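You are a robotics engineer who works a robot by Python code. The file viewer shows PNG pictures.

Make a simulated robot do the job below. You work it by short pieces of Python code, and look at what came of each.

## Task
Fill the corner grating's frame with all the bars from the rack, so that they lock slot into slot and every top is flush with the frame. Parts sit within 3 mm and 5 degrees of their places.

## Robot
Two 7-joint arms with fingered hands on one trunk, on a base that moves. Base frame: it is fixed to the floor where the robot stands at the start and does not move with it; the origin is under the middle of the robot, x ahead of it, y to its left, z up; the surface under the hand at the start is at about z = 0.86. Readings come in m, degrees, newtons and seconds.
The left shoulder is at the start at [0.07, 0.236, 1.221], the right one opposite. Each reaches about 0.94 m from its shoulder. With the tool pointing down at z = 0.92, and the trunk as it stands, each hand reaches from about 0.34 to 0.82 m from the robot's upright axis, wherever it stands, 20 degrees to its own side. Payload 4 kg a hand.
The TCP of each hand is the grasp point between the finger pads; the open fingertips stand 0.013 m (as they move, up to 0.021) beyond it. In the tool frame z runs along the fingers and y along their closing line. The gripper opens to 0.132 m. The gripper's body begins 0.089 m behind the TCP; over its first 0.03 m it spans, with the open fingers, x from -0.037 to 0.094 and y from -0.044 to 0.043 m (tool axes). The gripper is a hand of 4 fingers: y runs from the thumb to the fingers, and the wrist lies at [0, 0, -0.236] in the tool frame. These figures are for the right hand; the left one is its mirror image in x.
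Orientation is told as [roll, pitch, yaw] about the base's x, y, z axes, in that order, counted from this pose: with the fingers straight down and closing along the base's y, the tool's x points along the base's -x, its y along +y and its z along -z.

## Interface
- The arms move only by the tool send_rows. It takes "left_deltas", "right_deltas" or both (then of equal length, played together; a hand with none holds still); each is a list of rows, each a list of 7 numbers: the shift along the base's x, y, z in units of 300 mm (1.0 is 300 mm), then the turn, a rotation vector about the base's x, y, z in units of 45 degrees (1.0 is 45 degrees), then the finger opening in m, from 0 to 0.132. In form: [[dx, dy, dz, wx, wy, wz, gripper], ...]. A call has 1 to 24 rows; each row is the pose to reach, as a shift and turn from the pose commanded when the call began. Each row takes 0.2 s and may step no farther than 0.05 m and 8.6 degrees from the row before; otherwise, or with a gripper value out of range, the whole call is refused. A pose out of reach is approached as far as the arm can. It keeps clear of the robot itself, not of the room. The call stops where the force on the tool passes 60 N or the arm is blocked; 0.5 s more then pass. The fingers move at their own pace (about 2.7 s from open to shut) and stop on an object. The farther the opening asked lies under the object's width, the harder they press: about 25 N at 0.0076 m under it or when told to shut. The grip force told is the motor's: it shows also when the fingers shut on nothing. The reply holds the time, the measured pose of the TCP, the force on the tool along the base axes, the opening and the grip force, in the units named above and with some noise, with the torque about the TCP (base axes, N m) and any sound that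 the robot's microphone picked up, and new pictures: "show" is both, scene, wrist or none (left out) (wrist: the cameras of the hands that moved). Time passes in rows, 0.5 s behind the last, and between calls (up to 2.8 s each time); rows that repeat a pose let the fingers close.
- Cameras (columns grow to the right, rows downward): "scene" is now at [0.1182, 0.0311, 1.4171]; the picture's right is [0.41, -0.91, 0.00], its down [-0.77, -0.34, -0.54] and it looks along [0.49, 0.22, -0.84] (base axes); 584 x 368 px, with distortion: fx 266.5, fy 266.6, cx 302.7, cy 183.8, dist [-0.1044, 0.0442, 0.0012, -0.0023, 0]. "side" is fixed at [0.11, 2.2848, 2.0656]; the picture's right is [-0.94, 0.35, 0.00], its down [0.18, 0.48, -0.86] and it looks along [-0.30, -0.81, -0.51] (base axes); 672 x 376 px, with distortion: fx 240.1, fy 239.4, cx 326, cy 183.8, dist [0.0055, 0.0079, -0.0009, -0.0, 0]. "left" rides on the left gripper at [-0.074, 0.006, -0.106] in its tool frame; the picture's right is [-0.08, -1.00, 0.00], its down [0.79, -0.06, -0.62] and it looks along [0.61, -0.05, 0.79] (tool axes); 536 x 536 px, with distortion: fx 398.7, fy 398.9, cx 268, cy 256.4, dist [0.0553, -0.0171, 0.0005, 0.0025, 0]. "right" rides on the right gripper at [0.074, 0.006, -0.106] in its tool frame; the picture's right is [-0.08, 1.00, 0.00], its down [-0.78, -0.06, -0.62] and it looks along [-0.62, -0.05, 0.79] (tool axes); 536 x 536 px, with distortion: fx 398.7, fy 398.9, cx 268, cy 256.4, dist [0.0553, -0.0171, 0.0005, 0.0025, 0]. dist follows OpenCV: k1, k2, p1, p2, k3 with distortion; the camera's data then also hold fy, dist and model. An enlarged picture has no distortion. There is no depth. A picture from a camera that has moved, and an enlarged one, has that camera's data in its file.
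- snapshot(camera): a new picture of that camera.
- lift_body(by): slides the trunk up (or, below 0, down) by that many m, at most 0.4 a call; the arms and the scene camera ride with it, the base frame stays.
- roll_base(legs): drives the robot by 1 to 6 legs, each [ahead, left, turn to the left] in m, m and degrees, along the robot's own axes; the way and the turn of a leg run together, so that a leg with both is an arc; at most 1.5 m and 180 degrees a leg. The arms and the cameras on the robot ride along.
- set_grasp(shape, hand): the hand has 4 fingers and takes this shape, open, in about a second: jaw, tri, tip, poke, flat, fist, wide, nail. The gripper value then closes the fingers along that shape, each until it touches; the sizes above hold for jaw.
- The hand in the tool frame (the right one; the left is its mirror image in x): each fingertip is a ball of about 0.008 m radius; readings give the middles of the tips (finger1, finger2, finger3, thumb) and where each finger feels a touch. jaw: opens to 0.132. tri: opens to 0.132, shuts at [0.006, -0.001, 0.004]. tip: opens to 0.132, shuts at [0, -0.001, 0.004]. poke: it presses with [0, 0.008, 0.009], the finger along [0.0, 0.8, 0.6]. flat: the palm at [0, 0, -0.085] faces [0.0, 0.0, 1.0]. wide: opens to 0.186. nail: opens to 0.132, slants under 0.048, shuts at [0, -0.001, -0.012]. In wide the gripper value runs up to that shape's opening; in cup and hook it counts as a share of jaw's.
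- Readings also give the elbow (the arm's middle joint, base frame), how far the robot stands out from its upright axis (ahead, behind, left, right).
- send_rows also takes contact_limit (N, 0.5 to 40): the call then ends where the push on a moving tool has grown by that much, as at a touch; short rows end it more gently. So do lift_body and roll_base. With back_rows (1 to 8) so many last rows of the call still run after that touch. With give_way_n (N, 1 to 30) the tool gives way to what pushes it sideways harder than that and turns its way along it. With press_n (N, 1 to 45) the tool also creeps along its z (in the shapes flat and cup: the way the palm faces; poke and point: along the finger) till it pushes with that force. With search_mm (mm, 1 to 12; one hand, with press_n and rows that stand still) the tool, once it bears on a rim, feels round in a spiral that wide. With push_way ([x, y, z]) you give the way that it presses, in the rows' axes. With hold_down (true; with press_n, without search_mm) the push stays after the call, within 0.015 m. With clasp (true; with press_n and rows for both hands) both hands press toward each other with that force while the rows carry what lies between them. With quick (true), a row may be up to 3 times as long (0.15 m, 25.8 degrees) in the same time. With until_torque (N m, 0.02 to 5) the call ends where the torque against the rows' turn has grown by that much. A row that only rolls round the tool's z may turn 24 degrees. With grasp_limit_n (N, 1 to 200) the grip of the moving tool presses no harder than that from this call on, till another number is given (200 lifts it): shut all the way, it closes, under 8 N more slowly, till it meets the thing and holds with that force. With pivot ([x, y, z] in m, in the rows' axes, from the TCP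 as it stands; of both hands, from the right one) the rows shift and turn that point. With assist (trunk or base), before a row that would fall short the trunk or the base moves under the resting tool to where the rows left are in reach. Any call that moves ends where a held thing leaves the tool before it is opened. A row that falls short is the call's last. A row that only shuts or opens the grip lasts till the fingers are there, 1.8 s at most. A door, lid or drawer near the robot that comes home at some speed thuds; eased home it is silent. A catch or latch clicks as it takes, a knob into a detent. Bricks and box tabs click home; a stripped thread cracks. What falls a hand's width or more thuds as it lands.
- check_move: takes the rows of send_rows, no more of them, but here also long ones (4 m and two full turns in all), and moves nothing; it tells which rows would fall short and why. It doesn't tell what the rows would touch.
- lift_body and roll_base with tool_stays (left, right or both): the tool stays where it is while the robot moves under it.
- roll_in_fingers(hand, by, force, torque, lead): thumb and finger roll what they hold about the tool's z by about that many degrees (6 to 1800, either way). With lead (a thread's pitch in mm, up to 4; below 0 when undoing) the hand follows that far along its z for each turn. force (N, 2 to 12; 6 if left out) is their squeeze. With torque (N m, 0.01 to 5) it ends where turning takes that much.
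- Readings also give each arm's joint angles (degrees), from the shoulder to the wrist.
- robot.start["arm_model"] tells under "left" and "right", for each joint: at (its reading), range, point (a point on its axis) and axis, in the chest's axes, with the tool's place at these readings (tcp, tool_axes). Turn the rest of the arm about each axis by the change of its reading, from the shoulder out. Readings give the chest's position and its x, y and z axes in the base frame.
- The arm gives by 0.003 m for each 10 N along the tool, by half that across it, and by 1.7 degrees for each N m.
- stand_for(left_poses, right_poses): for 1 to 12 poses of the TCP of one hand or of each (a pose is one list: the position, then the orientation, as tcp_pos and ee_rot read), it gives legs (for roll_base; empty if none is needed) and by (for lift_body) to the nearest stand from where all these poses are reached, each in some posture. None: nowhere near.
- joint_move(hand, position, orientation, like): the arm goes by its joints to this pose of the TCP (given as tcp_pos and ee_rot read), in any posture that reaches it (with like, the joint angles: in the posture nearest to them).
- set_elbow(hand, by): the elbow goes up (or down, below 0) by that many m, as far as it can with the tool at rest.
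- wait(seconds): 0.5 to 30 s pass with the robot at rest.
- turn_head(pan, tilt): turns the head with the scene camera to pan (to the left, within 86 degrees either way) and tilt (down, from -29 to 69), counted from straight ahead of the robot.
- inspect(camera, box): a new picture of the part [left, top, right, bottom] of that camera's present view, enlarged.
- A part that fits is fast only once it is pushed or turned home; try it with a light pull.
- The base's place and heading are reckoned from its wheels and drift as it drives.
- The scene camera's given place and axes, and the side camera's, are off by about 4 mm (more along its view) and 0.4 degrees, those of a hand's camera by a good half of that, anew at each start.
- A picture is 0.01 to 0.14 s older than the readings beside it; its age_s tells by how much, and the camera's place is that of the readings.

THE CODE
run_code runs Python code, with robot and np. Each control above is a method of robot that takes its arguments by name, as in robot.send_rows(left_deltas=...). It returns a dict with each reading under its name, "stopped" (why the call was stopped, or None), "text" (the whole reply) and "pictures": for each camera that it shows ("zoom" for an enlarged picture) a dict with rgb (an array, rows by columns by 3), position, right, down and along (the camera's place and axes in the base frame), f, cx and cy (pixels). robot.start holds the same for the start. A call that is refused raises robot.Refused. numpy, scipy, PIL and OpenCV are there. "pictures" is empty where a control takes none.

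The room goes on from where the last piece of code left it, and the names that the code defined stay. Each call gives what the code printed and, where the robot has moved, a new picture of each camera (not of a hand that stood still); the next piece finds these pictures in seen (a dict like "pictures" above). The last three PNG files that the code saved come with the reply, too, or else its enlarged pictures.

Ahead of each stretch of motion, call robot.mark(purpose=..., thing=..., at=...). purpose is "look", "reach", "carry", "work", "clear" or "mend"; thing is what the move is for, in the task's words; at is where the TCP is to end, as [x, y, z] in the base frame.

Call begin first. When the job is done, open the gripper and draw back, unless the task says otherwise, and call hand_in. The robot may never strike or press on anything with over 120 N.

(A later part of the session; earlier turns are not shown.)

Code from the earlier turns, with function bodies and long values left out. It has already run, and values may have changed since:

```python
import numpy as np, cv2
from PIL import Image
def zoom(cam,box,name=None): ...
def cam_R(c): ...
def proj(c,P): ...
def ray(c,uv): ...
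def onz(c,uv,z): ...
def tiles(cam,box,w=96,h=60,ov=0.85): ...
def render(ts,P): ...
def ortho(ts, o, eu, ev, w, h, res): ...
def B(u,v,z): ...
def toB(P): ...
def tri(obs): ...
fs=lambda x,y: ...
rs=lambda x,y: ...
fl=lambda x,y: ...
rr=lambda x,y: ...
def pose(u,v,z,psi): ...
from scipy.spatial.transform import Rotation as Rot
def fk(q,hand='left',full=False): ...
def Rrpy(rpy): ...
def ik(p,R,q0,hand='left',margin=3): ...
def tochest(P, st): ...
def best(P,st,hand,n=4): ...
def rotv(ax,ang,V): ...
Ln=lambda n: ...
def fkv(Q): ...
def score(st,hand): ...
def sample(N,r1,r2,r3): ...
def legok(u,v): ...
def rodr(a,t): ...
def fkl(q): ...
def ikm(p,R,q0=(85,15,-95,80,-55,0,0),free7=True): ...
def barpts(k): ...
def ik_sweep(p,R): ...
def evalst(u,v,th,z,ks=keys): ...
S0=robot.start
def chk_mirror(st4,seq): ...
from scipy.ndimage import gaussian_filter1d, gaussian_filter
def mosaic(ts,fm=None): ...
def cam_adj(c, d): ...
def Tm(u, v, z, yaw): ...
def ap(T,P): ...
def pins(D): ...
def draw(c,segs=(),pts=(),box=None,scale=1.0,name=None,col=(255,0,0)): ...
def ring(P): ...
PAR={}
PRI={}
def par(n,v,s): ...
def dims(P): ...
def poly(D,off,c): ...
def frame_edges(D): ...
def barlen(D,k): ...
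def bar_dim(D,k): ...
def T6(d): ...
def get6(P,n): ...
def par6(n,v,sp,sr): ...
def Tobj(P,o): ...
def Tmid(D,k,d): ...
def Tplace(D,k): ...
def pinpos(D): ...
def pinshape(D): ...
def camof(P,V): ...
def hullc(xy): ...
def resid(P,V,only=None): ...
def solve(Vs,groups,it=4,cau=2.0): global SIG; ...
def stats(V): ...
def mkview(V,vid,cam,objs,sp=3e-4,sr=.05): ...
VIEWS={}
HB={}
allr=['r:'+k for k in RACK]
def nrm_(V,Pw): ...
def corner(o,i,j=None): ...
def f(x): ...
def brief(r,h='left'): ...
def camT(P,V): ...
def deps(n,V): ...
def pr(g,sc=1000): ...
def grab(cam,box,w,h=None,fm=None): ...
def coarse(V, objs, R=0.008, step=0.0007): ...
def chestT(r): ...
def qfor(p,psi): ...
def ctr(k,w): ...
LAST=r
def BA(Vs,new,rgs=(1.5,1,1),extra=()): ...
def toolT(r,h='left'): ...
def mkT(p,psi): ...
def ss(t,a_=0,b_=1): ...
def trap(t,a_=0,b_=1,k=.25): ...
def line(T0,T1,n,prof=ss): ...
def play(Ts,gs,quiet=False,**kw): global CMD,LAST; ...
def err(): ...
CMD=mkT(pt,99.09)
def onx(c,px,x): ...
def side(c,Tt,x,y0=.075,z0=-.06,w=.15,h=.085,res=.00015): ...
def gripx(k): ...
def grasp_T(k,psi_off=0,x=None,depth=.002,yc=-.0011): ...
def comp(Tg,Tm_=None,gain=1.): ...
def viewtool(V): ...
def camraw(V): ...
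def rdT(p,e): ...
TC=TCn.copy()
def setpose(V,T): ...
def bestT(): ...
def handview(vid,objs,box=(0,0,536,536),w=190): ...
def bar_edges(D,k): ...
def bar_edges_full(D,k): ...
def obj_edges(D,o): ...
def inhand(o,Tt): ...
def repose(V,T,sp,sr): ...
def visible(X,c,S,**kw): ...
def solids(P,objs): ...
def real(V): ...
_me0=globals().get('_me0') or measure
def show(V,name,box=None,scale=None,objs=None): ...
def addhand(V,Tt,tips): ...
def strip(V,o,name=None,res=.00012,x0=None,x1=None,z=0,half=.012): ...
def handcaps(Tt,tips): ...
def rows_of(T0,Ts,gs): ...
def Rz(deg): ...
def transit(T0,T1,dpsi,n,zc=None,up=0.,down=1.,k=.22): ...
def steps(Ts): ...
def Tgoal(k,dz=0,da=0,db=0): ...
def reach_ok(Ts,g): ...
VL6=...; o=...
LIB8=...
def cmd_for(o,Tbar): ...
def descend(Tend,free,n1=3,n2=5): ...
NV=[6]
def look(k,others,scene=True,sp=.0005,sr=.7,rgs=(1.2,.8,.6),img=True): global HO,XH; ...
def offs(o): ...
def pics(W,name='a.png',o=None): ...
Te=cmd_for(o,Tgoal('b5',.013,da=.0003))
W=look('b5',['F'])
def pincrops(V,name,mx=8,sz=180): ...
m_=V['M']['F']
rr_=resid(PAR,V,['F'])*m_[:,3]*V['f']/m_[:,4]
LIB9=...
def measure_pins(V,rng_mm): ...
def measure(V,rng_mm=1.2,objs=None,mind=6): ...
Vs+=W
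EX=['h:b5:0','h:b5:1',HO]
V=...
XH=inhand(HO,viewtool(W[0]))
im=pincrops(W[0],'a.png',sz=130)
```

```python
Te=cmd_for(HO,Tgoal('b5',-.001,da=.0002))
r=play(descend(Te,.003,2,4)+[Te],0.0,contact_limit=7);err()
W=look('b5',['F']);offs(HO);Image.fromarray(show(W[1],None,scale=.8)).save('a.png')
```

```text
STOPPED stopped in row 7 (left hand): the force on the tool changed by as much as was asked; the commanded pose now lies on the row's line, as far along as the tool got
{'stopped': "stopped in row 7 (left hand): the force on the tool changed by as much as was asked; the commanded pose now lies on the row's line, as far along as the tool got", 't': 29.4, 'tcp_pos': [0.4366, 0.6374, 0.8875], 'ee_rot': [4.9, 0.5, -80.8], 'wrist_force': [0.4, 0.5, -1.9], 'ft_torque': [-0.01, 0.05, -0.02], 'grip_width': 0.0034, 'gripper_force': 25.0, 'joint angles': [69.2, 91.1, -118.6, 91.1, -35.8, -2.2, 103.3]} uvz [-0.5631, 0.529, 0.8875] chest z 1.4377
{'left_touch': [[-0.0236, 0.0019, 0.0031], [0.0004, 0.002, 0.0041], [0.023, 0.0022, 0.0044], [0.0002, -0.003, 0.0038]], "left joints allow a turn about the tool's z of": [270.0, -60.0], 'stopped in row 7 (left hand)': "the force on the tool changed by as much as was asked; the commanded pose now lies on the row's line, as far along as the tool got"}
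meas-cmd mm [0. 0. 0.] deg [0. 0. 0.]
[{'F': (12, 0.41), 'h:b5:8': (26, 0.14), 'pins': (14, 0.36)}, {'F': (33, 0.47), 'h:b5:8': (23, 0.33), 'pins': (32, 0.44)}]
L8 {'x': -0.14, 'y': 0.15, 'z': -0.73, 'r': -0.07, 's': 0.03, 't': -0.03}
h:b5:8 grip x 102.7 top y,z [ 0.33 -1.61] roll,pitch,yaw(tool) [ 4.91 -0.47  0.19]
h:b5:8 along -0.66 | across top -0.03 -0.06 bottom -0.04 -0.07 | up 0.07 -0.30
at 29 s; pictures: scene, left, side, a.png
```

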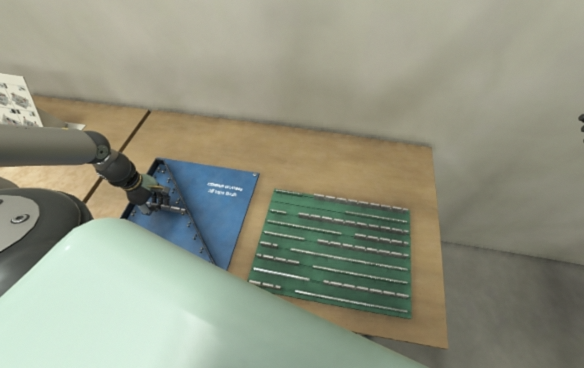

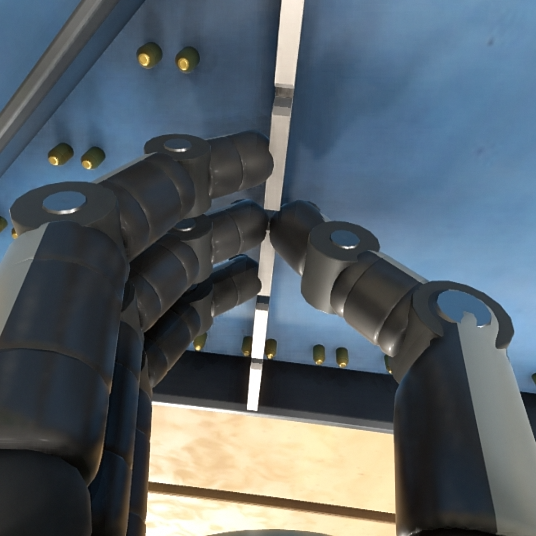

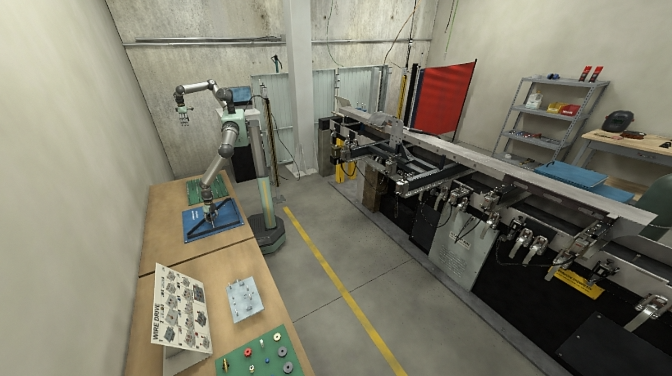

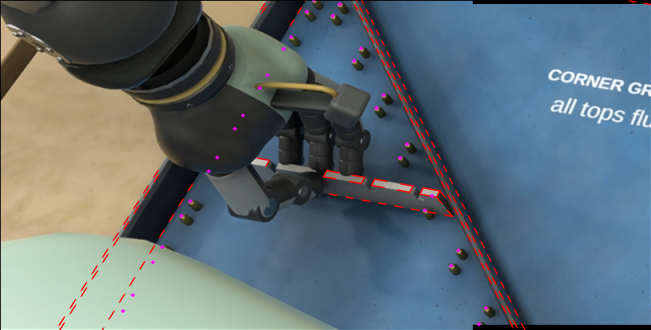

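```python
LIB10=r'''
import re
def play(Ts,gs,quiet=False,**kw):
    global CMD,LAST
    gs=np.broadcast_to(gs,len(Ts));nc=int(np.ceil(len(Ts)/24));cuts=np.linspace(0,len(Ts),nc+1).astype(int)
    for i,j in zip(cuts[:-1],cuts[1:]):
        C0=CMD;r=robot.send_rows(left_deltas=rows_of(CMD,Ts[i:j],gs[i:j]),**kw);LAST=r;CMD=Ts[j-1].copy()
        if r['stopped']:
            print('STOPPED',r['stopped'][:110]);M=toolT(r);A=[C0]+list(Ts[i:j]);b=(1e9,None)
            for p,q in zip(A,A[1:]):
                d=q[:3,3]-p[:3,3];s=np.clip((M[:3,3]-p[:3,3])@d/max(d@d,1e-12),0,1);T=line(p,q,1,lambda t:t*s)[0];e=np.linalg.norm(T[:3,3]-M[:3,3])
                if e<b[0]:b=(e,T)
            CMD=b[1] if b[0]<.004 else M;break
    if not quiet:brief(r)
    return r
def brief(r):
    print('t',r['t'],'uvz',(toB(np.array(r['left_tcp_pos']))*1e3).round(1).tolist(),r['left_ee_rot'],'F',r.get('left_mean force',r['left_wrist_force']),'M',r['left_ft_torque'],'w',r['left_grip_width'],r['left_gripper_force'],'q',np.round(r['left_joint angles']).astype(int).tolist(),'cz',r['chest position'][2])
    ex={k:v for k,v in r.items() if k not in S0 and not any(s in k for s in('allow a turn','mean force','_touch','stopped in'))}
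    if ex:print(ex)
def XHnom(k,sgn,x,y=.0002,z=-.0018,roll=4.5):
    """bar frame in the tool frame; sgn: bar's x along the tool's x"""
    X=np.eye(4);X[:3,:3]=Rot.from_euler('x',roll,degrees=True).as_matrix()@np.diag([sgn,-sgn,-1]);X[:3,3]=np.array([0,y,z])-X[:3,0]*x;return X
def psi_of(T): return np.degrees(np.arctan2(-T[1,0],-T[0,0]))
def unwrap(psi): return (psi+40)%360-40
def pickT(k,psi,x,**kw):
    Tb=Tobj(PAR,'r:'+k);sgn=np.sign(Tb[:3,0]@mkT([0,0,0],psi)[:3,0]);X=XHnom(k,sgn,x,**kw);return Tb@np.linalg.inv(X),X
def up(T,dz): T=T.copy();T[2,3]+=dz;return T
def L3(p): return [round(float(x),4) for x in p]
NAME=lambda k:'%s bar with %s slot%s'%('bearing' if k[0]=='b' else 'cross',k[1],'' if k[1]=='1' else 's')
def release(k,g=.016,h=.03):
    robot.mark(purpose='clear',thing=NAME(k),at=L3(up(CMD,h)[:3,3]));T=CMD.copy()
    r=play([T]*2+line(T,up(T,h),4),g);placed(k);return r
def placed(k):
    if 'p:'+k not in PLACED:PLACED.append('p:'+k);par6('p:'+k,np.zeros(6),.0007,.3)
def goto(T,g,vmax=.04,wmax=8.3,zc=None,**kw):
    dpsi=unwrap(psi_of(T))-unwrap(psi_of(CMD));k_=.11 if abs(dpsi)>140 else .3
    for n in range(5,60):
        Ts=transit(CMD,T,dpsi,n,zc=zc,k=k_,**kw);s=steps(Ts)
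        if s[0]<vmax and s[1]<(8.55 if abs(dpsi)>140 else wmax):break
    if len(Ts)<=24 and not reach_ok(Ts,g):raise RuntimeError('not in reach')
    return play(Ts,g)
def racklook(k):
    NV[0]+=1;V=handview('L%d'%NV[0],list(INRACK),box=(0,0,536,400));addhand(V,bestT(),LAST['left_fingertips'])
    for rg_ in(1.5,.8,.6):measure(V,rg_);solve([V],[V['id']],it=2)
    Tv=viewtool(V);print(stats(V),'true-cmd',(toB(Tv[:3,3]-CMD[:3,3])*1e3).round(2),np.degrees(toB(Rot.from_matrix(Tv[:3,:3]@CMD[:3,:3].T).as_rotvec())).round(2));return V
'''
exec(LIB10);open('lib.py','a').write(LIB10)
CMD=Te.copy();CMD[2,3]=0.8875
PLACED=[];INRACK=[o for o in allr if o!='r:b5'];KEEP=list(W)
release('b5')
k='b9';TG,XH=pickT(k,99,gripx(k));robot.mark(purpose='reach',thing=NAME(k),at=L3(TG[:3,3]))
goto(up(TG,.026),.016,zc=CMD[2,3]+.02)
V=racklook(k);im=show(V,'a.png',scale=.4)
```

```text
t 31.9 uvz [-561.5, 529.4, 917.3] [4.9, 0.6, -80.8] F [-0.7, 0.3, 0.2] M [0.02, -0.07, -0.01] w 0.0156 0.0 q [71, 95, -115, 95, -42, -3, 102] cz 1.4377
t 37.6 uvz [61.4, 587.7, 912.7] [4.5, -0.2, 98.9] F [0.1, -0.8, 0.0] M [0.0, 0.02, 0.02] w 0.0156 0.0 q [80, 8, -116, 77, -62, 1, -7] cz 1.44
{'r': (47, 0.21)} true-cmd [ 0.13 -0.59  1.13] [-0.01  0.11 -0.19]
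at 38 s; pictures: scene, right, left, side, a.png
```

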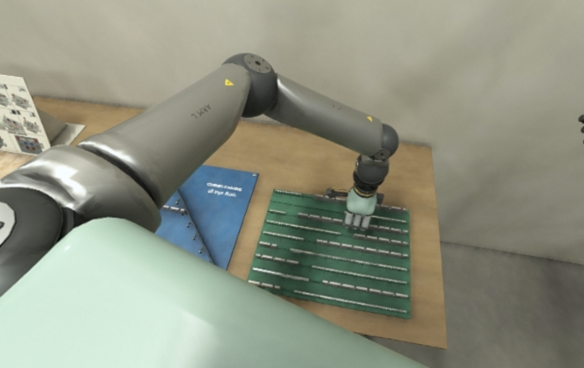

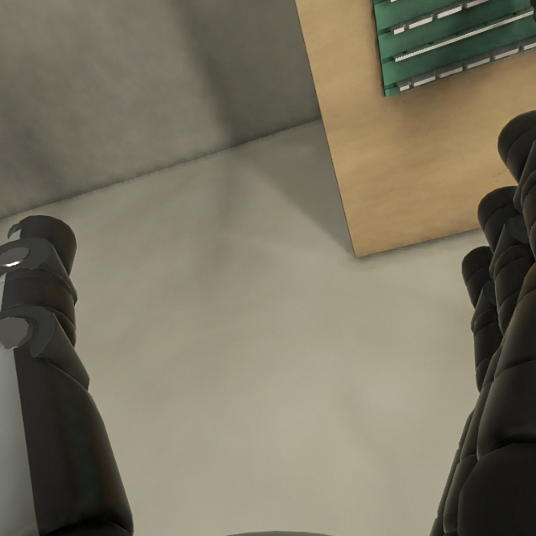

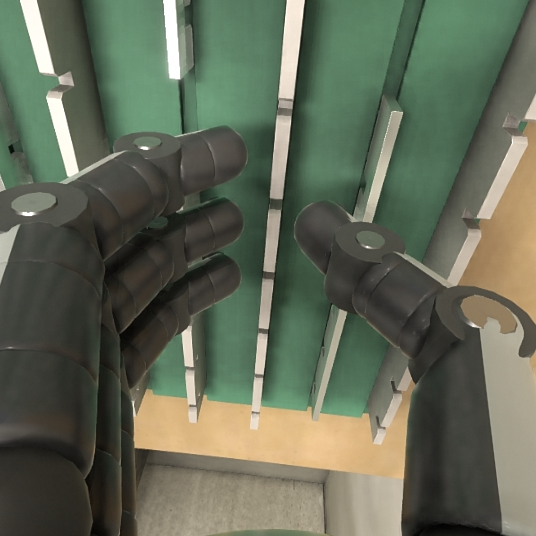

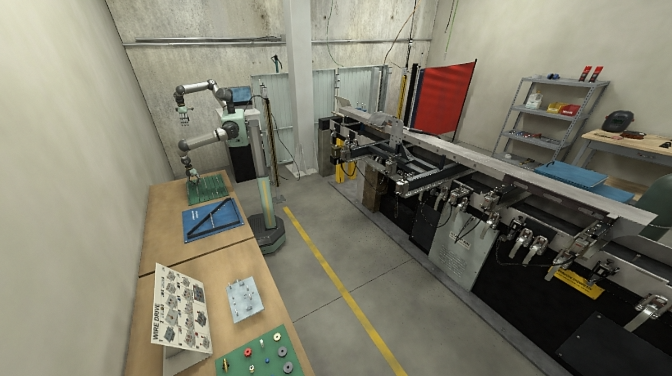

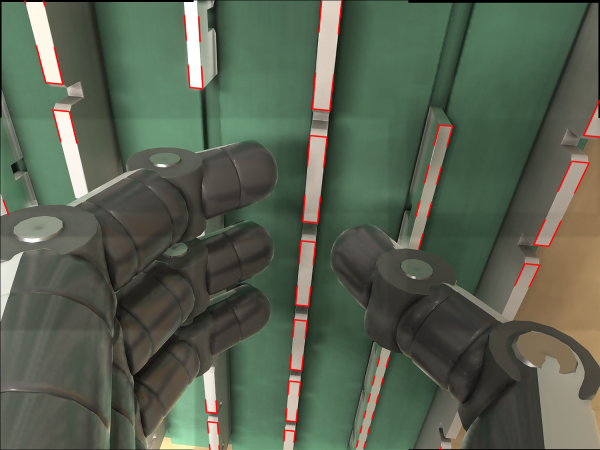

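```python
LIB11=r'''
def take(k,V,TG,g=.016,**kw):
    Tc=TG@np.linalg.inv(viewtool(V))@CMD
    r=play(line(CMD,Tc,4)+[Tc]*2,[g]*4+[0.]*2,contact_limit=8,**kw);print('touch',r.get('left_touch'))
    if r['stopped']:raise RuntimeError('stopped')
    if 'r:'+k in INRACK:INRACK.remove('r:'+k)
    return r
'''
exec(LIB11);open('lib.py','a').write(LIB11)
# is the hand camera alone enough?
for vid,o_ in(('L6','h:b5:1'),('L7','h:b5:7')):
    sv=dict(PAR);solve([VIEWS[vid]],[vid,o_],it=3);offs(o_);print({n[-1]:round(s*(1e3 if n[-1] in 'xyz' else 57.3),2) for n,s in SIG.items() if n[0]=='h'});PAR.update(sv)
KEEP.append(V)
r=take(k,V,TG)
robot.mark(purpose='carry',thing=NAME(k),at=L3(ctr(k,'p')))
r=play(line(CMD,up(CMD,.048),7),0.)
W=look(k,list(INRACK),sp=.001,sr=1.5,rgs=(1.5,1,.7,.6));pics(W)
```

```text
h:b5:1 along -2.07 | across top -0.68 -2.77 bottom -0.50 -2.58 | up 35.41 37.96
{'x': np.float64(0.2), 'y': np.float64(0.08), 'z': np.float64(0.32), 'r': np.float64(0.12), 's': np.float64(0.18), 't': np.float64(0.04)}
h:b5:7 along 1.41 | across top 0.12 -0.05 bottom 0.10 -0.07 | up 14.05 13.60
{'x': np.float64(0.19), 'y': np.float64(0.07), 'z': np.float64(0.3), 'r': np.float64(0.12), 's': np.float64(0.17), 't': np.float64(0.04)}
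t 40.8 uvz [59.9, 590.2, 885.6] [4.4, 0.3, 99.0] F [0.41, 0.44, 0.14] M [0.05, -0.02, 0.04] w 0.0002 25.2 q [77, 7, -117, 73, -59, 0, -9] cz 1.44
touch [[-0.0227, 0.0029, 0.0049], [0.0006, 0.0034, 0.0039], [0.0225, 0.0029, 0.0041], [0.0001, -0.0026, 0.0046]]
t 42.5 uvz [61.6, 590.6, 933.7] [4.4, 0.4, 99.0] F [-0.5, -0.6, -2.9] M [0.0, 0.01, 0.0] w 0.0001 25.0 q [82, 10, -114, 80, -63, 1, -6] cz 1.44
[{'r': (47, 0.4), 'h:b9:10': (33, 0.45)}, {'r': (137, 0.28), 'h:b9:10': (42, 0.27)}]
L10 {'x': -0.37, 'y': -0.2, 'z': -0.1, 'r': 0.04, 's': -0.02, 't': 0.05}
h:b9:10 grip x 172.2 top y,z [ 1.88 -1.92] roll,pitch,yaw(tool) [6.06 0.46 0.37]
at 42 s; pictures: scene, left, side, a.png
```

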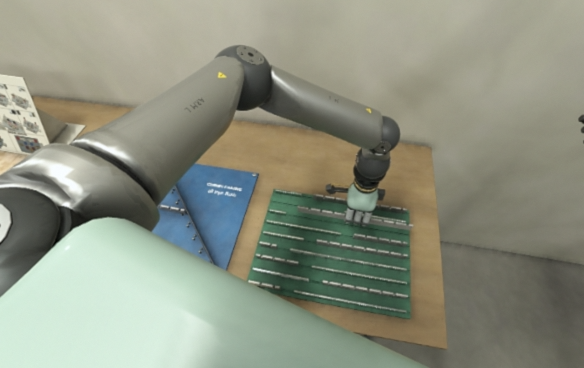

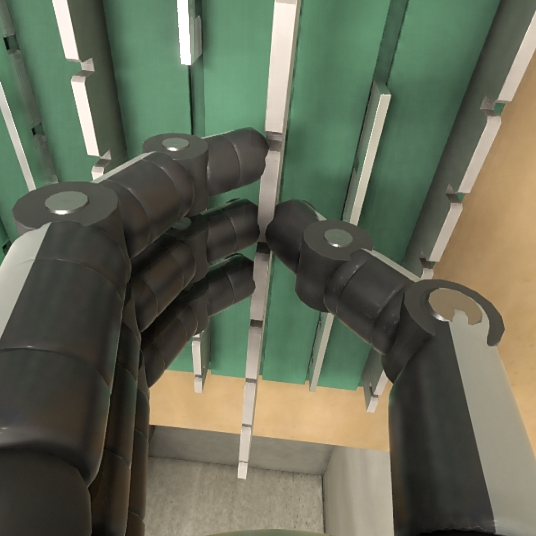

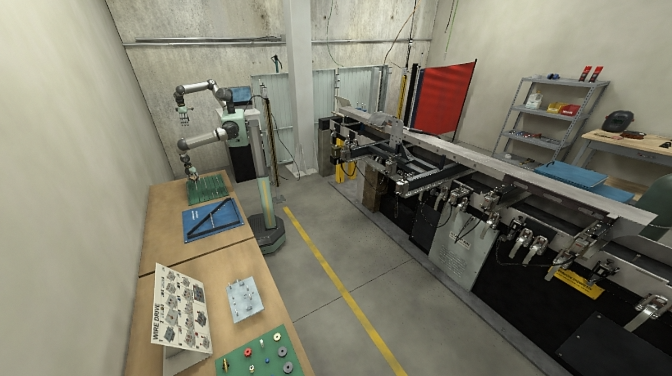

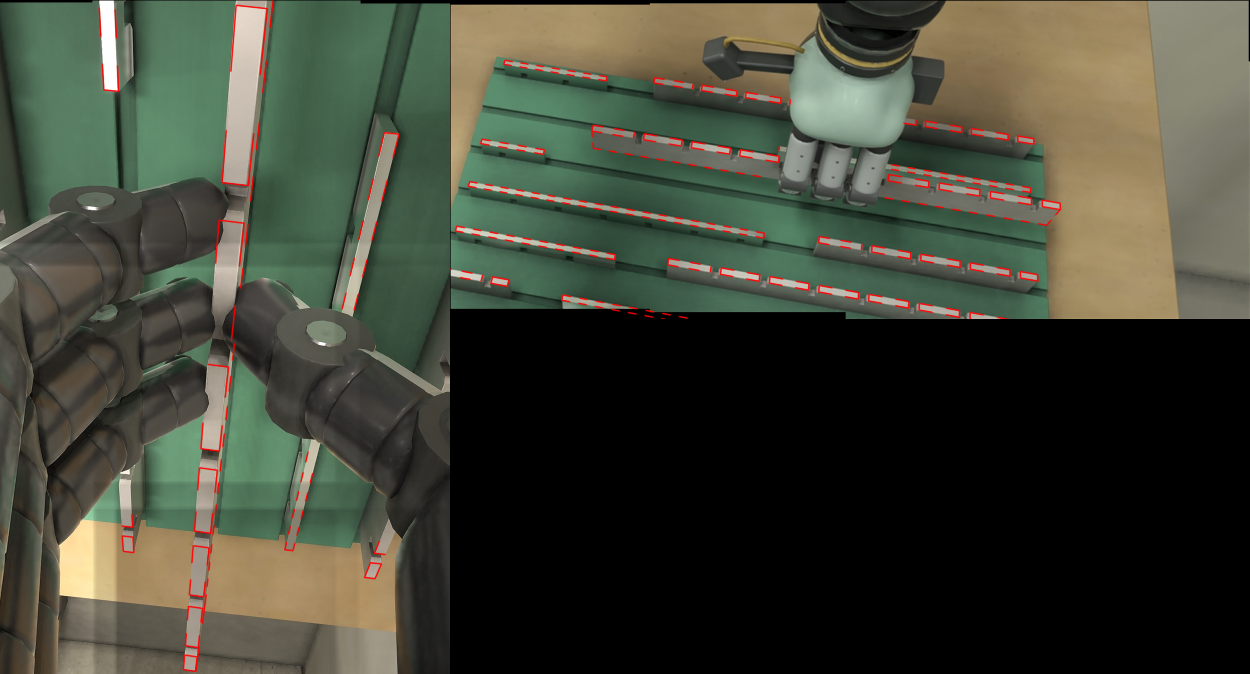

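```python
LIB12=r'''
def goto(T,g,vmax=.04,wmax=8.3,zc=None,check=False,**kw):
    dpsi=unwrap(psi_of(T))-unwrap(psi_of(CMD));k_=.11 if abs(dpsi)>140 else .3
    for n in range(5,60):
        Ts=transit(CMD,T,dpsi,n,zc=zc,k=k_,**kw);s=steps(Ts)
        if s[0]<vmax and s[1]<(8.55 if abs(dpsi)>140 else wmax):break
    if check and len(Ts)<=24 and not reach_ok(Ts,g):raise RuntimeError('not in reach')
    return play(Ts,g)
def pics(W,name='a.png',sc=.42):
    V=W[0];h,w=V['rgb'].shape[:2];a_=show(V,None,scale=sc,box=(int(w*.15),0,int(w*.85),int(h*.92)));ims=[a_]
    if len(W)>1:
        S=W[1];hs,ws=S['rgb'].shape[:2];b_=show(S,None,scale=min(a_.shape[0]/hs,620/ws));ims.append(np.pad(b_,((0,max(0,a_.shape[0]-b_.shape[0])),(0,0),(0,0)))[:a_.shape[0]])
    Image.fromarray(np.hstack(ims)).save(name)
'''
exec(LIB12);open('lib.py','a').write(LIB12)
KEEP+=W
r=goto(Tgoal(k,.038)@np.linalg.inv(XH),0.,vmax=.036,zc=CMD[2,3]+.005)
W=look(k,['F']+PLACED,scene=False,rgs=(1.8,1.2,.8,.6));e=offs(HO);pics(W)
```

```text
t 49.9 uvz [-495.1, 387.2, 924.6] [6.0, -0.3, 99.2] F [0.1, -0.2, -3.9] M [0.02, -0.07, 0.03] w 0.0003 24.5 q [74, 105, -120, 116, -52, -13, -70] cz 1.4279
[{'F': (23, 0.54), 'h:b9:11': (36, 0.38), 'pins': (6, 1.69)}]
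L11 {'x': 0.53, 'y': 0.24, 'z': -1.0, 'r': -0.09, 's': 0.22, 't': -0.08}
h:b9:11 grip x 172.2 top y,z [ 1.18 -1.65] roll,pitch,yaw(tool) [4.99 1.22 0.64]
h:b9:11 along -0.52 | across top 2.36 1.13 bottom 1.91 0.68 | up 35.37 41.35
at 50 s; pictures: scene, left, side, a.png
```

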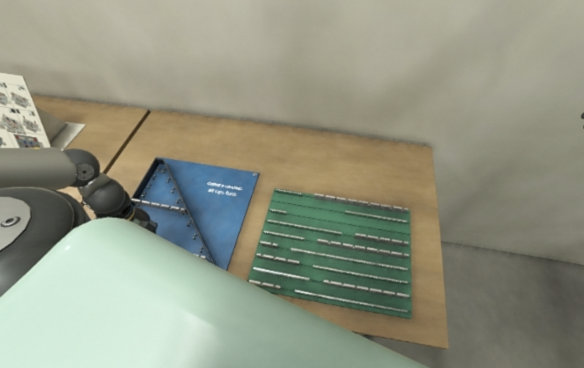

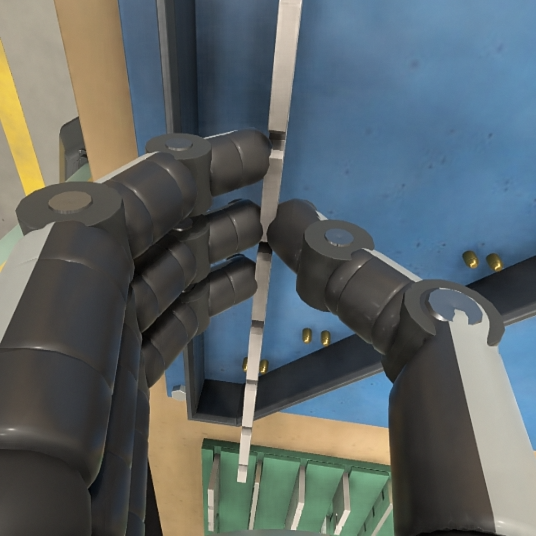

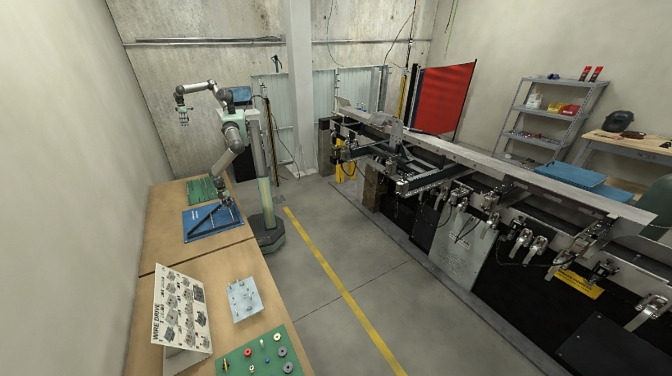

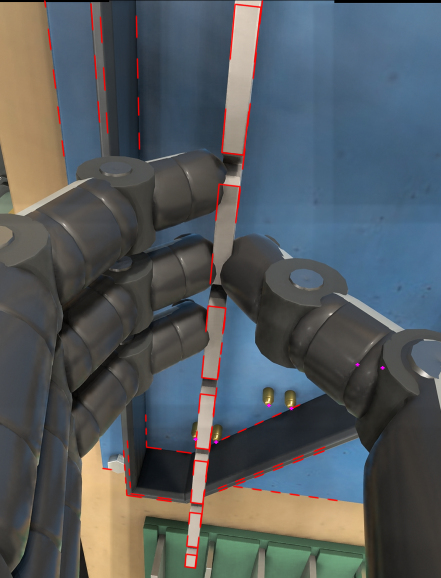

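```python
V=W[0]
def resmm(V,o='F'):
    m_=V['M'][o];r_=resid(PAR,V,[o])
    if o=='pins':print([(int(i),(x*s*V['f']/p).round(2).tolist()) for i,x,s,p in zip(m_[:,0],r_.reshape(-1,2),m_[:,3],m_[:,4])])
    else:print([(int(e),round(float(x),2)) for e,x in zip(m_[:,0],r_*m_[:,3]*V['f']/m_[:,4])])
resmm(V);resmm(V,'pins')
S=mkview(grab('scene',[135,165,290,285],96,60),'S11','scene',['F',HO]+PLACED,.0015,.07);addhand(S,bestT(),LAST['left_fingertips']);print(coarse(S,['F'],R=.004,step=.0005))
W=[V,S]
for rg_ in(1.5,1,.7):
    for U in W:measure(U,rg_)
    solve(W,[U['id'] for U in W]+[HO,'p:b5'],it=2)
print([stats(U) for U in W]);pr(V['id']);pr('p:b5');offs(HO);resmm(V);resmm(V,'pins')
print((toB(toolT(LAST)[:3,3]-CMD[:3,3])*1e3).round(2),np.degrees(toB(Rot.from_matrix(toolT(LAST)[:3,:3]@CMD[:3,:3].T).as_rotvec())).round(2))
im=np.hstack([show(V,None,scale=1.2,box=(440,860,1040,1260)),show(V,None,scale=1.2,box=(320,0,620,400))]);Image.fromarray(np.clip(im*1.5,0,255).astype(np.uint8)).save('a.png')
```

```text
[(0, -0.06), (0, 0.14), (0, 0.13), (1, -0.11), (2, 0.05), (2, -0.06), (2, -0.13), (2, -0.15), (2, -0.21), (10, -0.0), (10, 0.01), (10, -0.11), (11, 0.01), (12, 0.1), (12, 0.07), (12, 0.06), (12, -0.02), (12, -0.04), (20, -0.17), (20, -0.18), (21, -0.27), (21, -0.27), (21, -0.26)]
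[(30, [0.41, -0.06]), (31, [0.44, -0.1]), (35, [0.21, 0.02])]
[0.0015 0.0025 0.    ]
[{'F': (23, 0.53), 'h:b9:11': (37, 0.39), 'pins': (10, 0.82)}, {'F': (70, 0.47), 'h:b9:11': (8, 0.45), 'p': (20, 0.25), 'pins': (46, 0.43)}]
L11 {'x': 0.55, 'y': -0.24, 'z': -1.95, 'r': -0.12, 's': 0.24, 't': -0.04}
p:b5 {'x': -0.27, 'y': -0.15, 'z': 0.15, 'r': 0.02, 's': 0.03, 't': -0.08}
h:b9:11 along -1.76 | across top 2.53 1.14 bottom 2.08 0.69 | up 36.46 42.03
[(0, -0.02), (0, 0.24), (0, 0.24), (1, -0.04), (2, 0.15), (2, 0.03), (2, -0.02), (2, -0.04), (2, -0.08), (10, -0.02), (10, 0.0), (10, -0.07), (11, -0.02), (12, 0.12), (12, 0.09), (12, 0.09), (12, 0.04), (12, 0.03), (20, -0.12), (20, -0.12), (21, -0.17), (21, -0.16), (21, -0.13)]
[(22, [0.46, -0.01]), (23, [0.46, -0.02]), (30, [0.23, 0.07]), (31, [0.23, 0.03]), (35, [0.07, 0.07])]
[-2.83 -0.01 -1.31] [ 0.06 -0.18 -0.19]
at 50 s; pictures: a.png
```

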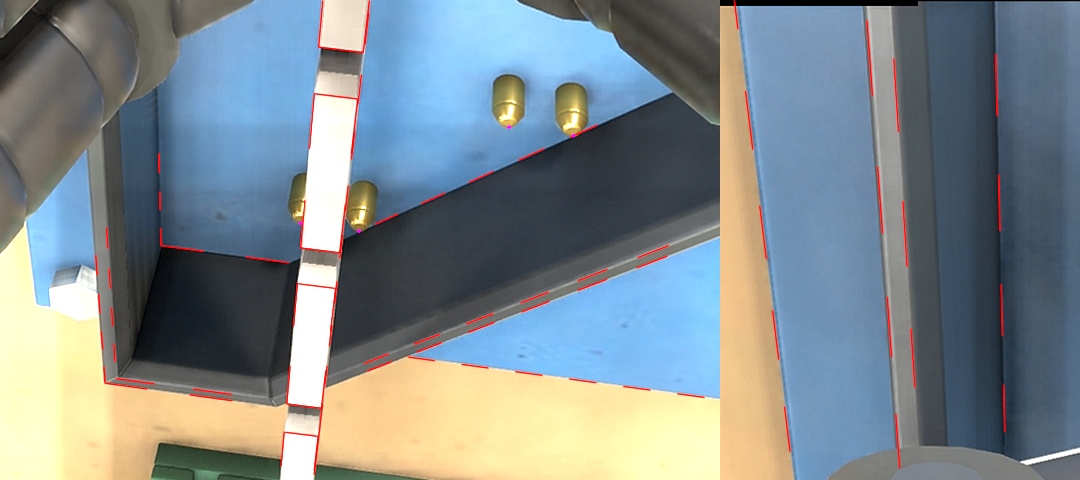

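```python
LIB13=r'''
def handview(vid,objs,box=(0,0,536,536),w=190):
    V=grab('left',list(box),w);T=toolT(LAST);T[:3,3]=.6*CMD[:3,3]+.4*T[:3,3];V['tool']=T;V['cmd']=CMD.copy();V['read']=toolT(LAST);V['t']=LAST['t'];setpose(V,T@TC);return mkview(V,vid,'left',objs,1e-3,.09)
def bestT():
    T=toolT(LAST);T[:3,3]=.6*CMD[:3,3]+.4*T[:3,3];return T
def tc(V):
    Tv=viewtool(V);print(V['id'],'true-cmd',(toB(Tv[:3,3]-V['cmd'][:3,3])*1e3).round(2),np.degrees(toB(Rot.from_matrix(Tv[:3,:3]@V['cmd'][:3,:3].T).as_rotvec())).round(2),'true-read',(toB(Tv[:3,3]-V['read'][:3,3])*1e3).round(1),np.degrees(toB(Rot.from_matrix(Tv[:3,:3]@V['read'][:3,:3].T).as_rotvec())).round(2))
def look(k,others,scene=True,sp=.0006,sr=.8,rgs=(1.5,1,.7,.6),cs=False):
    global XH,HO
    NV[0]+=1;i=NV[0];o='h:%s:%d'%(k,i);HB[o]=bestT()@XH;par6(o,np.zeros(6),sp,sr);tips=LAST['left_fingertips']
    V=handview('L%d'%i,others+[o]);addhand(V,bestT(),tips);W=[V]
    if cs:coarse(V,others,R=.0045,step=.0004)
    for rg_ in(2,1.2):measure(V,rg_,others);solve([V],[V['id']],it=2)
    HB[o]=viewtool(V)@XH
    if scene:
        sn=robot.snapshot(camera='scene')['pictures']['scene'];X=ap(HB[o],[[0,0,0],[barlen(dims(PAR),k),0,0]]);uv=proj(sn,X)
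        lo_=np.maximum(uv.min(0)-[35,40],0);hi_=np.minimum(np.maximum(uv.max(0)+[55,25],lo_+[96,60]),[584,368])
        S=mkview(grab('scene',[*lo_,*hi_],96,60),'S%d'%i,'scene',others+[o],.0015,.07);addhand(S,viewtool(V),tips);coarse(S,others,R=.0045,step=.0005);W.append(S)
    for rg_ in rgs:
        for U in W:measure(U,rg_)
        solve(W,[U['id'] for U in W]+[o],it=2)
    print([stats(U) for U in W]);tc(V);XH=inhand(o,viewtool(V));HO=o
    return W
'''
exec(LIB13);open('lib.py','a').write(LIB13)
for ch in 'xyz':PRI['L11.'+ch]=(0,.0012)
for ch in 'rst':PRI['L11.'+ch]=(0,np.radians(.1))
solve(W,[U['id'] for U in W]+[HO],it=3);tc(V);offs(HO);XH=inhand(HO,viewtool(V));W11=W
LAST=robot.wait(seconds=1.0);brief(LAST)
W=look(k,['F']+PLACED);e=offs(HO);Image.fromarray(np.zeros((8,8,3),np.uint8)).save('a.png')
```

```text
L11 true-cmd [-2.05  1.15  1.55] [ 0.28 -0.25 -0.01] true-read [0.8 1.2 2.9] [ 0.22 -0.07  0.18]
h:b9:11 along -1.80 | across top 2.55 1.11 bottom 2.13 0.68 | up 36.06 42.20
h:b9:11 grip x 172.2 top y,z [ 1.18 -1.62] roll,pitch,yaw(tool) [4.96 1.23 0.65]
t 50.9 uvz [-494.6, 387.1, 925.9] [6.0, -0.3, 99.2] F [0.04, 0.07, -3.61] M [-0.05, -0.01, 0.04] w 0.0003 24.9 q [74, 105, -120, 117, -53, -13, -70] cz 1.4277
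[{'F': (23, 0.76), 'h:b9:12': (36, 0.43), 'pins': (10, 0.54)}, {'F': (37, 0.69), 'p': (20, 0.27), 'h:b9:12': (8, 0.17), 'pins': (20, 0.58)}]
L12 true-cmd [-2.01  0.77  0.15] [ 0.05 -0.16 -0.07] true-read [0.3 0.9 0.2] [-0.01  0.02  0.12]
h:b9:12 grip x 172.3 top y,z [ 1.17 -1.82] roll,pitch,yaw(tool) [4.92 1.15 0.64]
h:b9:12 along -1.92 | across top 2.35 0.62 bottom 1.78 0.06 | up 35.37 40.51
at 51 s; pictures: scene, side, a.png
```

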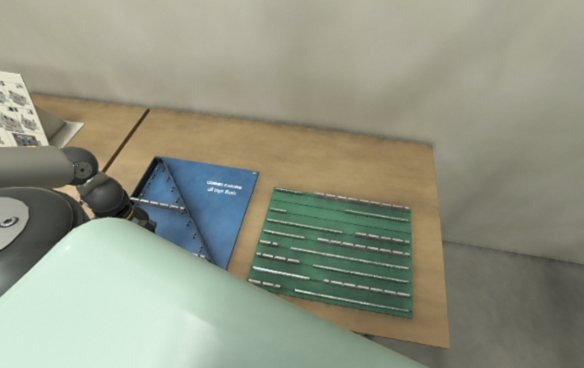

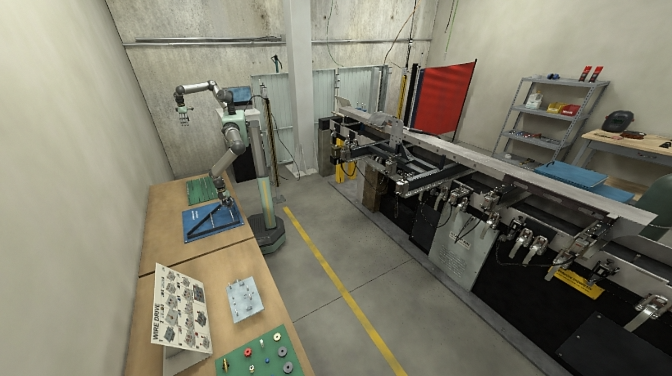

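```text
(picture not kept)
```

```python
KEEP+=W
Te=cmd_for(HO,Tgoal(k,.0135,da=-.0001))
r=play(descend(Te,.002,3,4),0.0,contact_limit=5)
W=look(k,['F']+PLACED,scene=False);e=offs(HO);Image.fromarray(np.zeros((8,8,3),np.uint8)).save('a.png')
```

```text
t 53.4 uvz [-490.7, 386.0, 902.2] [5.2, -0.8, 99.4] F [-0.1, 0.8, -3.8] M [-0.02, 0.02, 0.01] w 0.0003 25.1 q [72, 102, -124, 115, -46, -15, -70] cz 1.4277
[{'F': (22, 0.86), 'h:b9:13': (37, 0.39), 'pins': (10, 0.62)}]
L13 true-cmd [-1.6   0.72  0.26] [-0.2  -0.43 -0.33] true-read [-1.1  0.5 -0.5] [ 0.04  0.11 -0.03]
h:b9:13 grip x 172.3 top y,z [ 1.16 -1.79] roll,pitch,yaw(tool) [4.87 1.18 0.56]
h:b9:13 along 0.39 | across top 0.53 -0.54 bottom 0.38 -0.69 | up 12.65 14.38
at 53 s; pictures: scene, left, side, a.png
```

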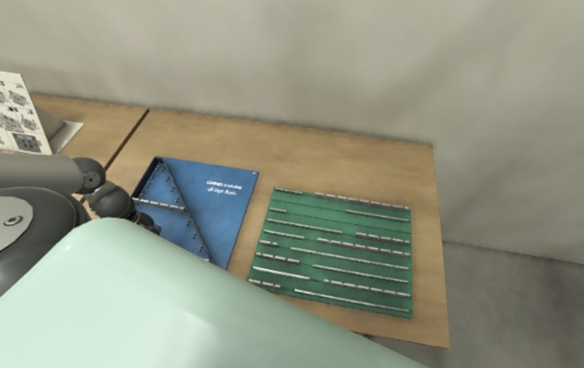

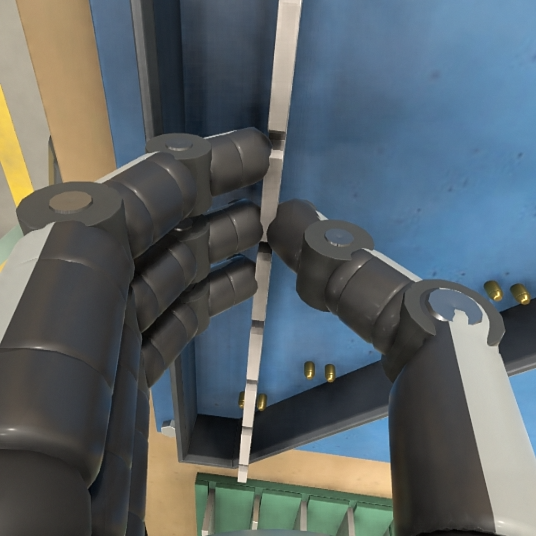

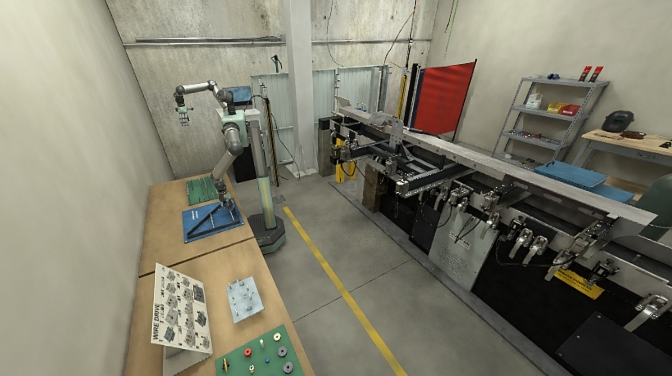

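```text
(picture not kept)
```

```python
def tiny(): Image.fromarray(np.zeros((4,4,3),np.uint8)).save('a.png')
KEEP+=W
Te=cmd_for(HO,Tgoal(k,-.0006,da=-.0001))
r=play(descend(Te,.002,2,4),0.0,contact_limit=9)
W=look(k,['F']+PLACED,scene=False);e=offs(HO);tiny()
```

```text
t 55.0 uvz [-491.7, 386.0, 888.0] [4.8, -1.4, 99.7] F [-1.7, 1.4, -2.3] M [0.0, 0.0, -0.02] w 0.0003 24.9 q [71, 100, -125, 114, -43, -16, -69] cz 1.4278
[{'F': (21, 0.78), 'h:b9:14': (37, 0.15), 'pins': (8, 0.71)}]
L14 true-cmd [-0.21  0.99  0.79] [-0.11 -0.21 -0.2 ] true-read [0.9 0.8 0.1] [ 0.02  0.01 -0.01]
h:b9:14 grip x 172.3 top y,z [ 1.24 -1.98] roll,pitch,yaw(tool) [4.79 1.41 0.72]
h:b9:14 along 1.29 | across top 0.22 0.16 bottom 0.23 0.16 | up 0.05 0.19
at 55 s; pictures: scene, left, side
```

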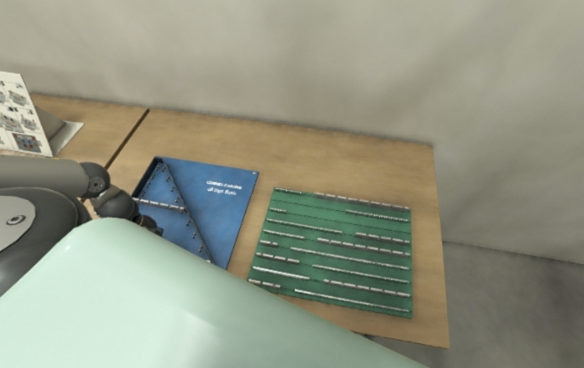

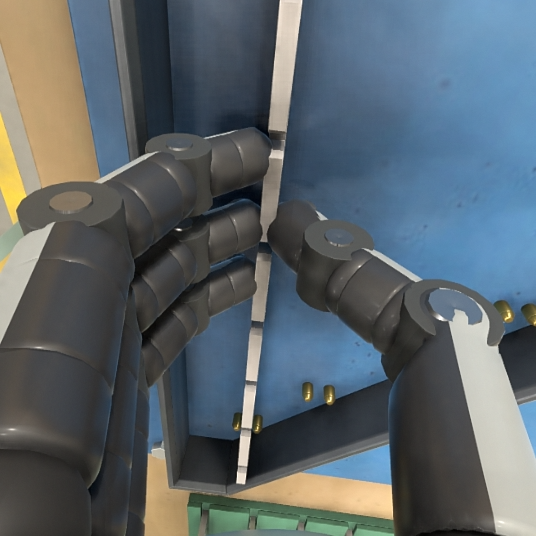

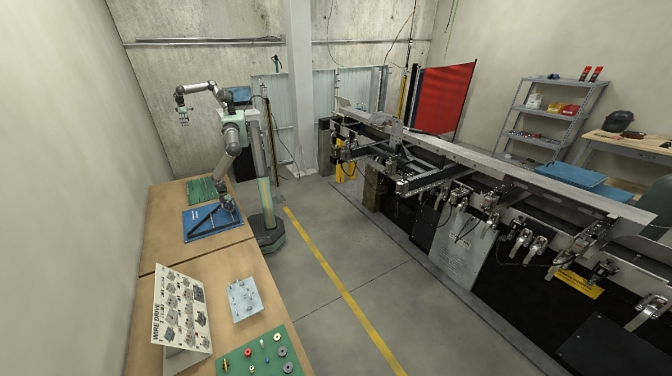

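```python
KEEP+=W
Te=cmd_for(HO,Tgoal(k,0,da=-.0016));Te[:3,:3]=CMD[:3,:3];Te[2,3]=CMD[2,3];Te[:3,3]=CMD[:3,3]-Tobj(PAR,'F')[:3,0]*.0029
r=play(line(CMD,Te,3,lambda t:t),0.0,contact_limit=9)
W=look(k,['F']+PLACED,scene=False);e=offs(HO);tiny()
```

```text
t 56.0 uvz [-493.1, 386.4, 889.3] [4.7, -1.3, 99.7] F [-0.2, -1.8, -4.4] M [-0.04, 0.01, 0.0] w 0.0003 25.0 q [71, 100, -125, 113, -42, -15, -70] cz 1.4276
[{'F': (20, 0.83), 'h:b9:15': (37, 0.2), 'pins': (8, 0.6)}]
L15 true-cmd [0.94 0.62 1.14] [-0.01 -0.3  -0.21] true-read [ 0.5  0.  -0.9] [ 0.02  0.03 -0.01]
h:b9:15 grip x 172.1 top y,z [ 1.18 -1.76] roll,pitch,yaw(tool) [4.77 1.28 0.63]
h:b9:15 along -0.33 | across top -0.34 0.07 bottom -0.30 0.12 | up 0.29 0.19
at 56 s; pictures: scene, side
```

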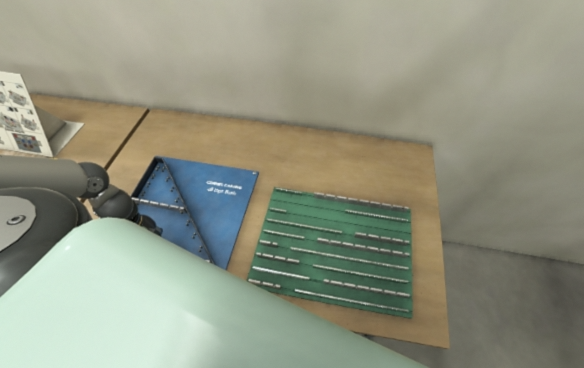

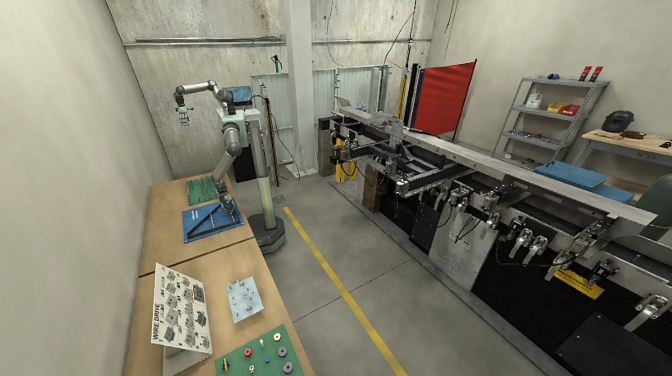

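```python
LIB14=r'''
def carry(T,lift=.052,nl=4,nmin=8,vmax=.044):
    dpsi=unwrap(psi_of(T))-unwrap(psi_of(CMD));z0=CMD[2,3];zc=max(z0+lift,T[2,3]+.004)
    for n in range(nmin,25-nl):
        H_=transit(CMD,T,dpsi,n,k=.25);Ts=[CMD.copy() for _ in range(nl)]+H_;N=len(Ts)
        for i,X in enumerate(Ts):X[2,3]=z0+(zc-z0)*ss((i+1)/(nl+2.))+(T[2,3]-zc)*ss(i+1,N-5,N)
        s=steps(Ts)
        if s[0]<vmax and s[1]<8.3:break
    q=bool(s[0]>.049 or s[1]>8.5);print('rows',len(Ts),np.round(s,3),'quick' if q else '')
    return play(Ts,0.,**({'quick':True} if q else {}))
def fetch(k,psi,x,g=.016,dz=.038,check=False,cl=None,**kw):
    global XH,W
    TG,XH=pickT(k,psi,x,**kw);robot.mark(purpose='reach',thing=NAME(k),at=L3(TG[:3,3]))
    r=goto(up(TG,.026),g,zc=max(CMD[2,3],TG[2,3]+.026)+.015,check=check);assert not r['stopped']
    V=racklook(k);KEEP.append(V);assert np.linalg.norm(viewtool(V)[:3,3]-CMD[:3,3])<.004
    r=take(k,V,TG,g);assert len(r.get('left_touch',[]))>=2
    T=Tgoal(k,dz)@np.linalg.inv(XH);robot.mark(purpose='carry',thing=NAME(k),at=L3(up(T,-dz)[:3,3]))
    r=carry(T);assert not r['stopped']
def seat_b(k):
    global W
    KEEP.extend(W);r=play(descend(cmd_for(HO,Tgoal(k,.0135,da=0)),.002,3,4),0.0,contact_limit=6);assert not r['stopped']
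    W=look(k,['F']+PLACED,scene=False);e=offs(HO);assert np.abs(e[2:,1]).max()<2.5
    KEEP.extend(W);Ta=cmd_for(HO,Tgoal(k,.004,da=-.0003));Te=cmd_for(HO,Tgoal(k,-.0005,da=-.0016))
    r=play(line(CMD,Ta,3,lambda t:t)+line(Ta,Te,3,lambda t:t),0.0,contact_limit=11)
    W=look(k,['F']+PLACED,scene=False);e=offs(HO);KEEP.extend(W);return e
'''
exec(LIB14);open('lib.py','a').write(LIB14)
KEEP+=W;release('b9')
k='b8';fetch(k,99,gripx(k),y=.0008,roll=5)
W=look(k,['F']+PLACED,cs=True);e=offs(HO);pics(W)
```

```text
t 58.5 uvz [-493.4, 385.4, 917.6] [4.7, -1.4, 99.7] F [-0.1, 0.0, 0.0] M [0.0, 0.02, -0.01] w 0.0173 0.1 q [71, 105, -120, 117, -49, -15, -70] cz 1.4277
t 64.3 uvz [74.5, 667.1, 914.8] [5.1, 0.1, 98.7] F [-0.1, -0.1, -1.3] M [-0.01, 0.0, -0.01] w 0.0173 0.1 q [76, 2, -106, 51, -70, 4, -27] cz 1.4286
{'r': (27, 0.52)} true-cmd [0.04 0.31 1.46] [-0.09 -0.12 -0.28]
t 67.4 uvz [74.4, 668.1, 885.9] [4.9, -0.1, 99.2] F [0.01, 0.12, 0.38] M [-0.01, -0.01, 0.02] w 0.0005 25.5 q [73, 0, -108, 45, -68, 4, -28] cz 1.4286
touch [[-0.0231, 0.0035, 0.005], [0.0006, 0.0034, 0.0055], [0.0236, 0.003, 0.0046], [-0.0001, -0.002, 0.0035]]
rows 24 [0.045 0.022] 
t 73.3 uvz [-514.9, 422.4, 926.5] [5.0, 0.2, 98.7] F [0.5, -0.3, -2.7] M [0.02, -0.01, 0.03] w 0.0005 25.4 q [69, 103, -113, 111, -53, -8, -72] cz 1.4252
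[{'F': (26, 0.72), 'p': (19, 0.33), 'h:b8:17': (34, 0.16), 'pins': (8, 0.84)}, {'F': (43, 0.63), 'p': (20, 0.44), 'h:b8:17': (25, 0.25), 'pins': (28, 0.48)}]
L17 true-cmd [-0.09  0.8   0.15] [-0.15 -0.18 -0.4 ] true-read [ 0.3  0.5 -0.2] [-0.15  0.02 -0.06]
h:b8:17 grip x 150.1 top y,z [ 1.58 -2.53] roll,pitch,yaw(tool) [6.26 0.21 0.56]
h:b8:17 along -0.08 | across top 2.58 -2.47 bottom 3.16 -1.89 | up 37.86 40.05
at 73 s; pictures: scene, left, side, a.png
```

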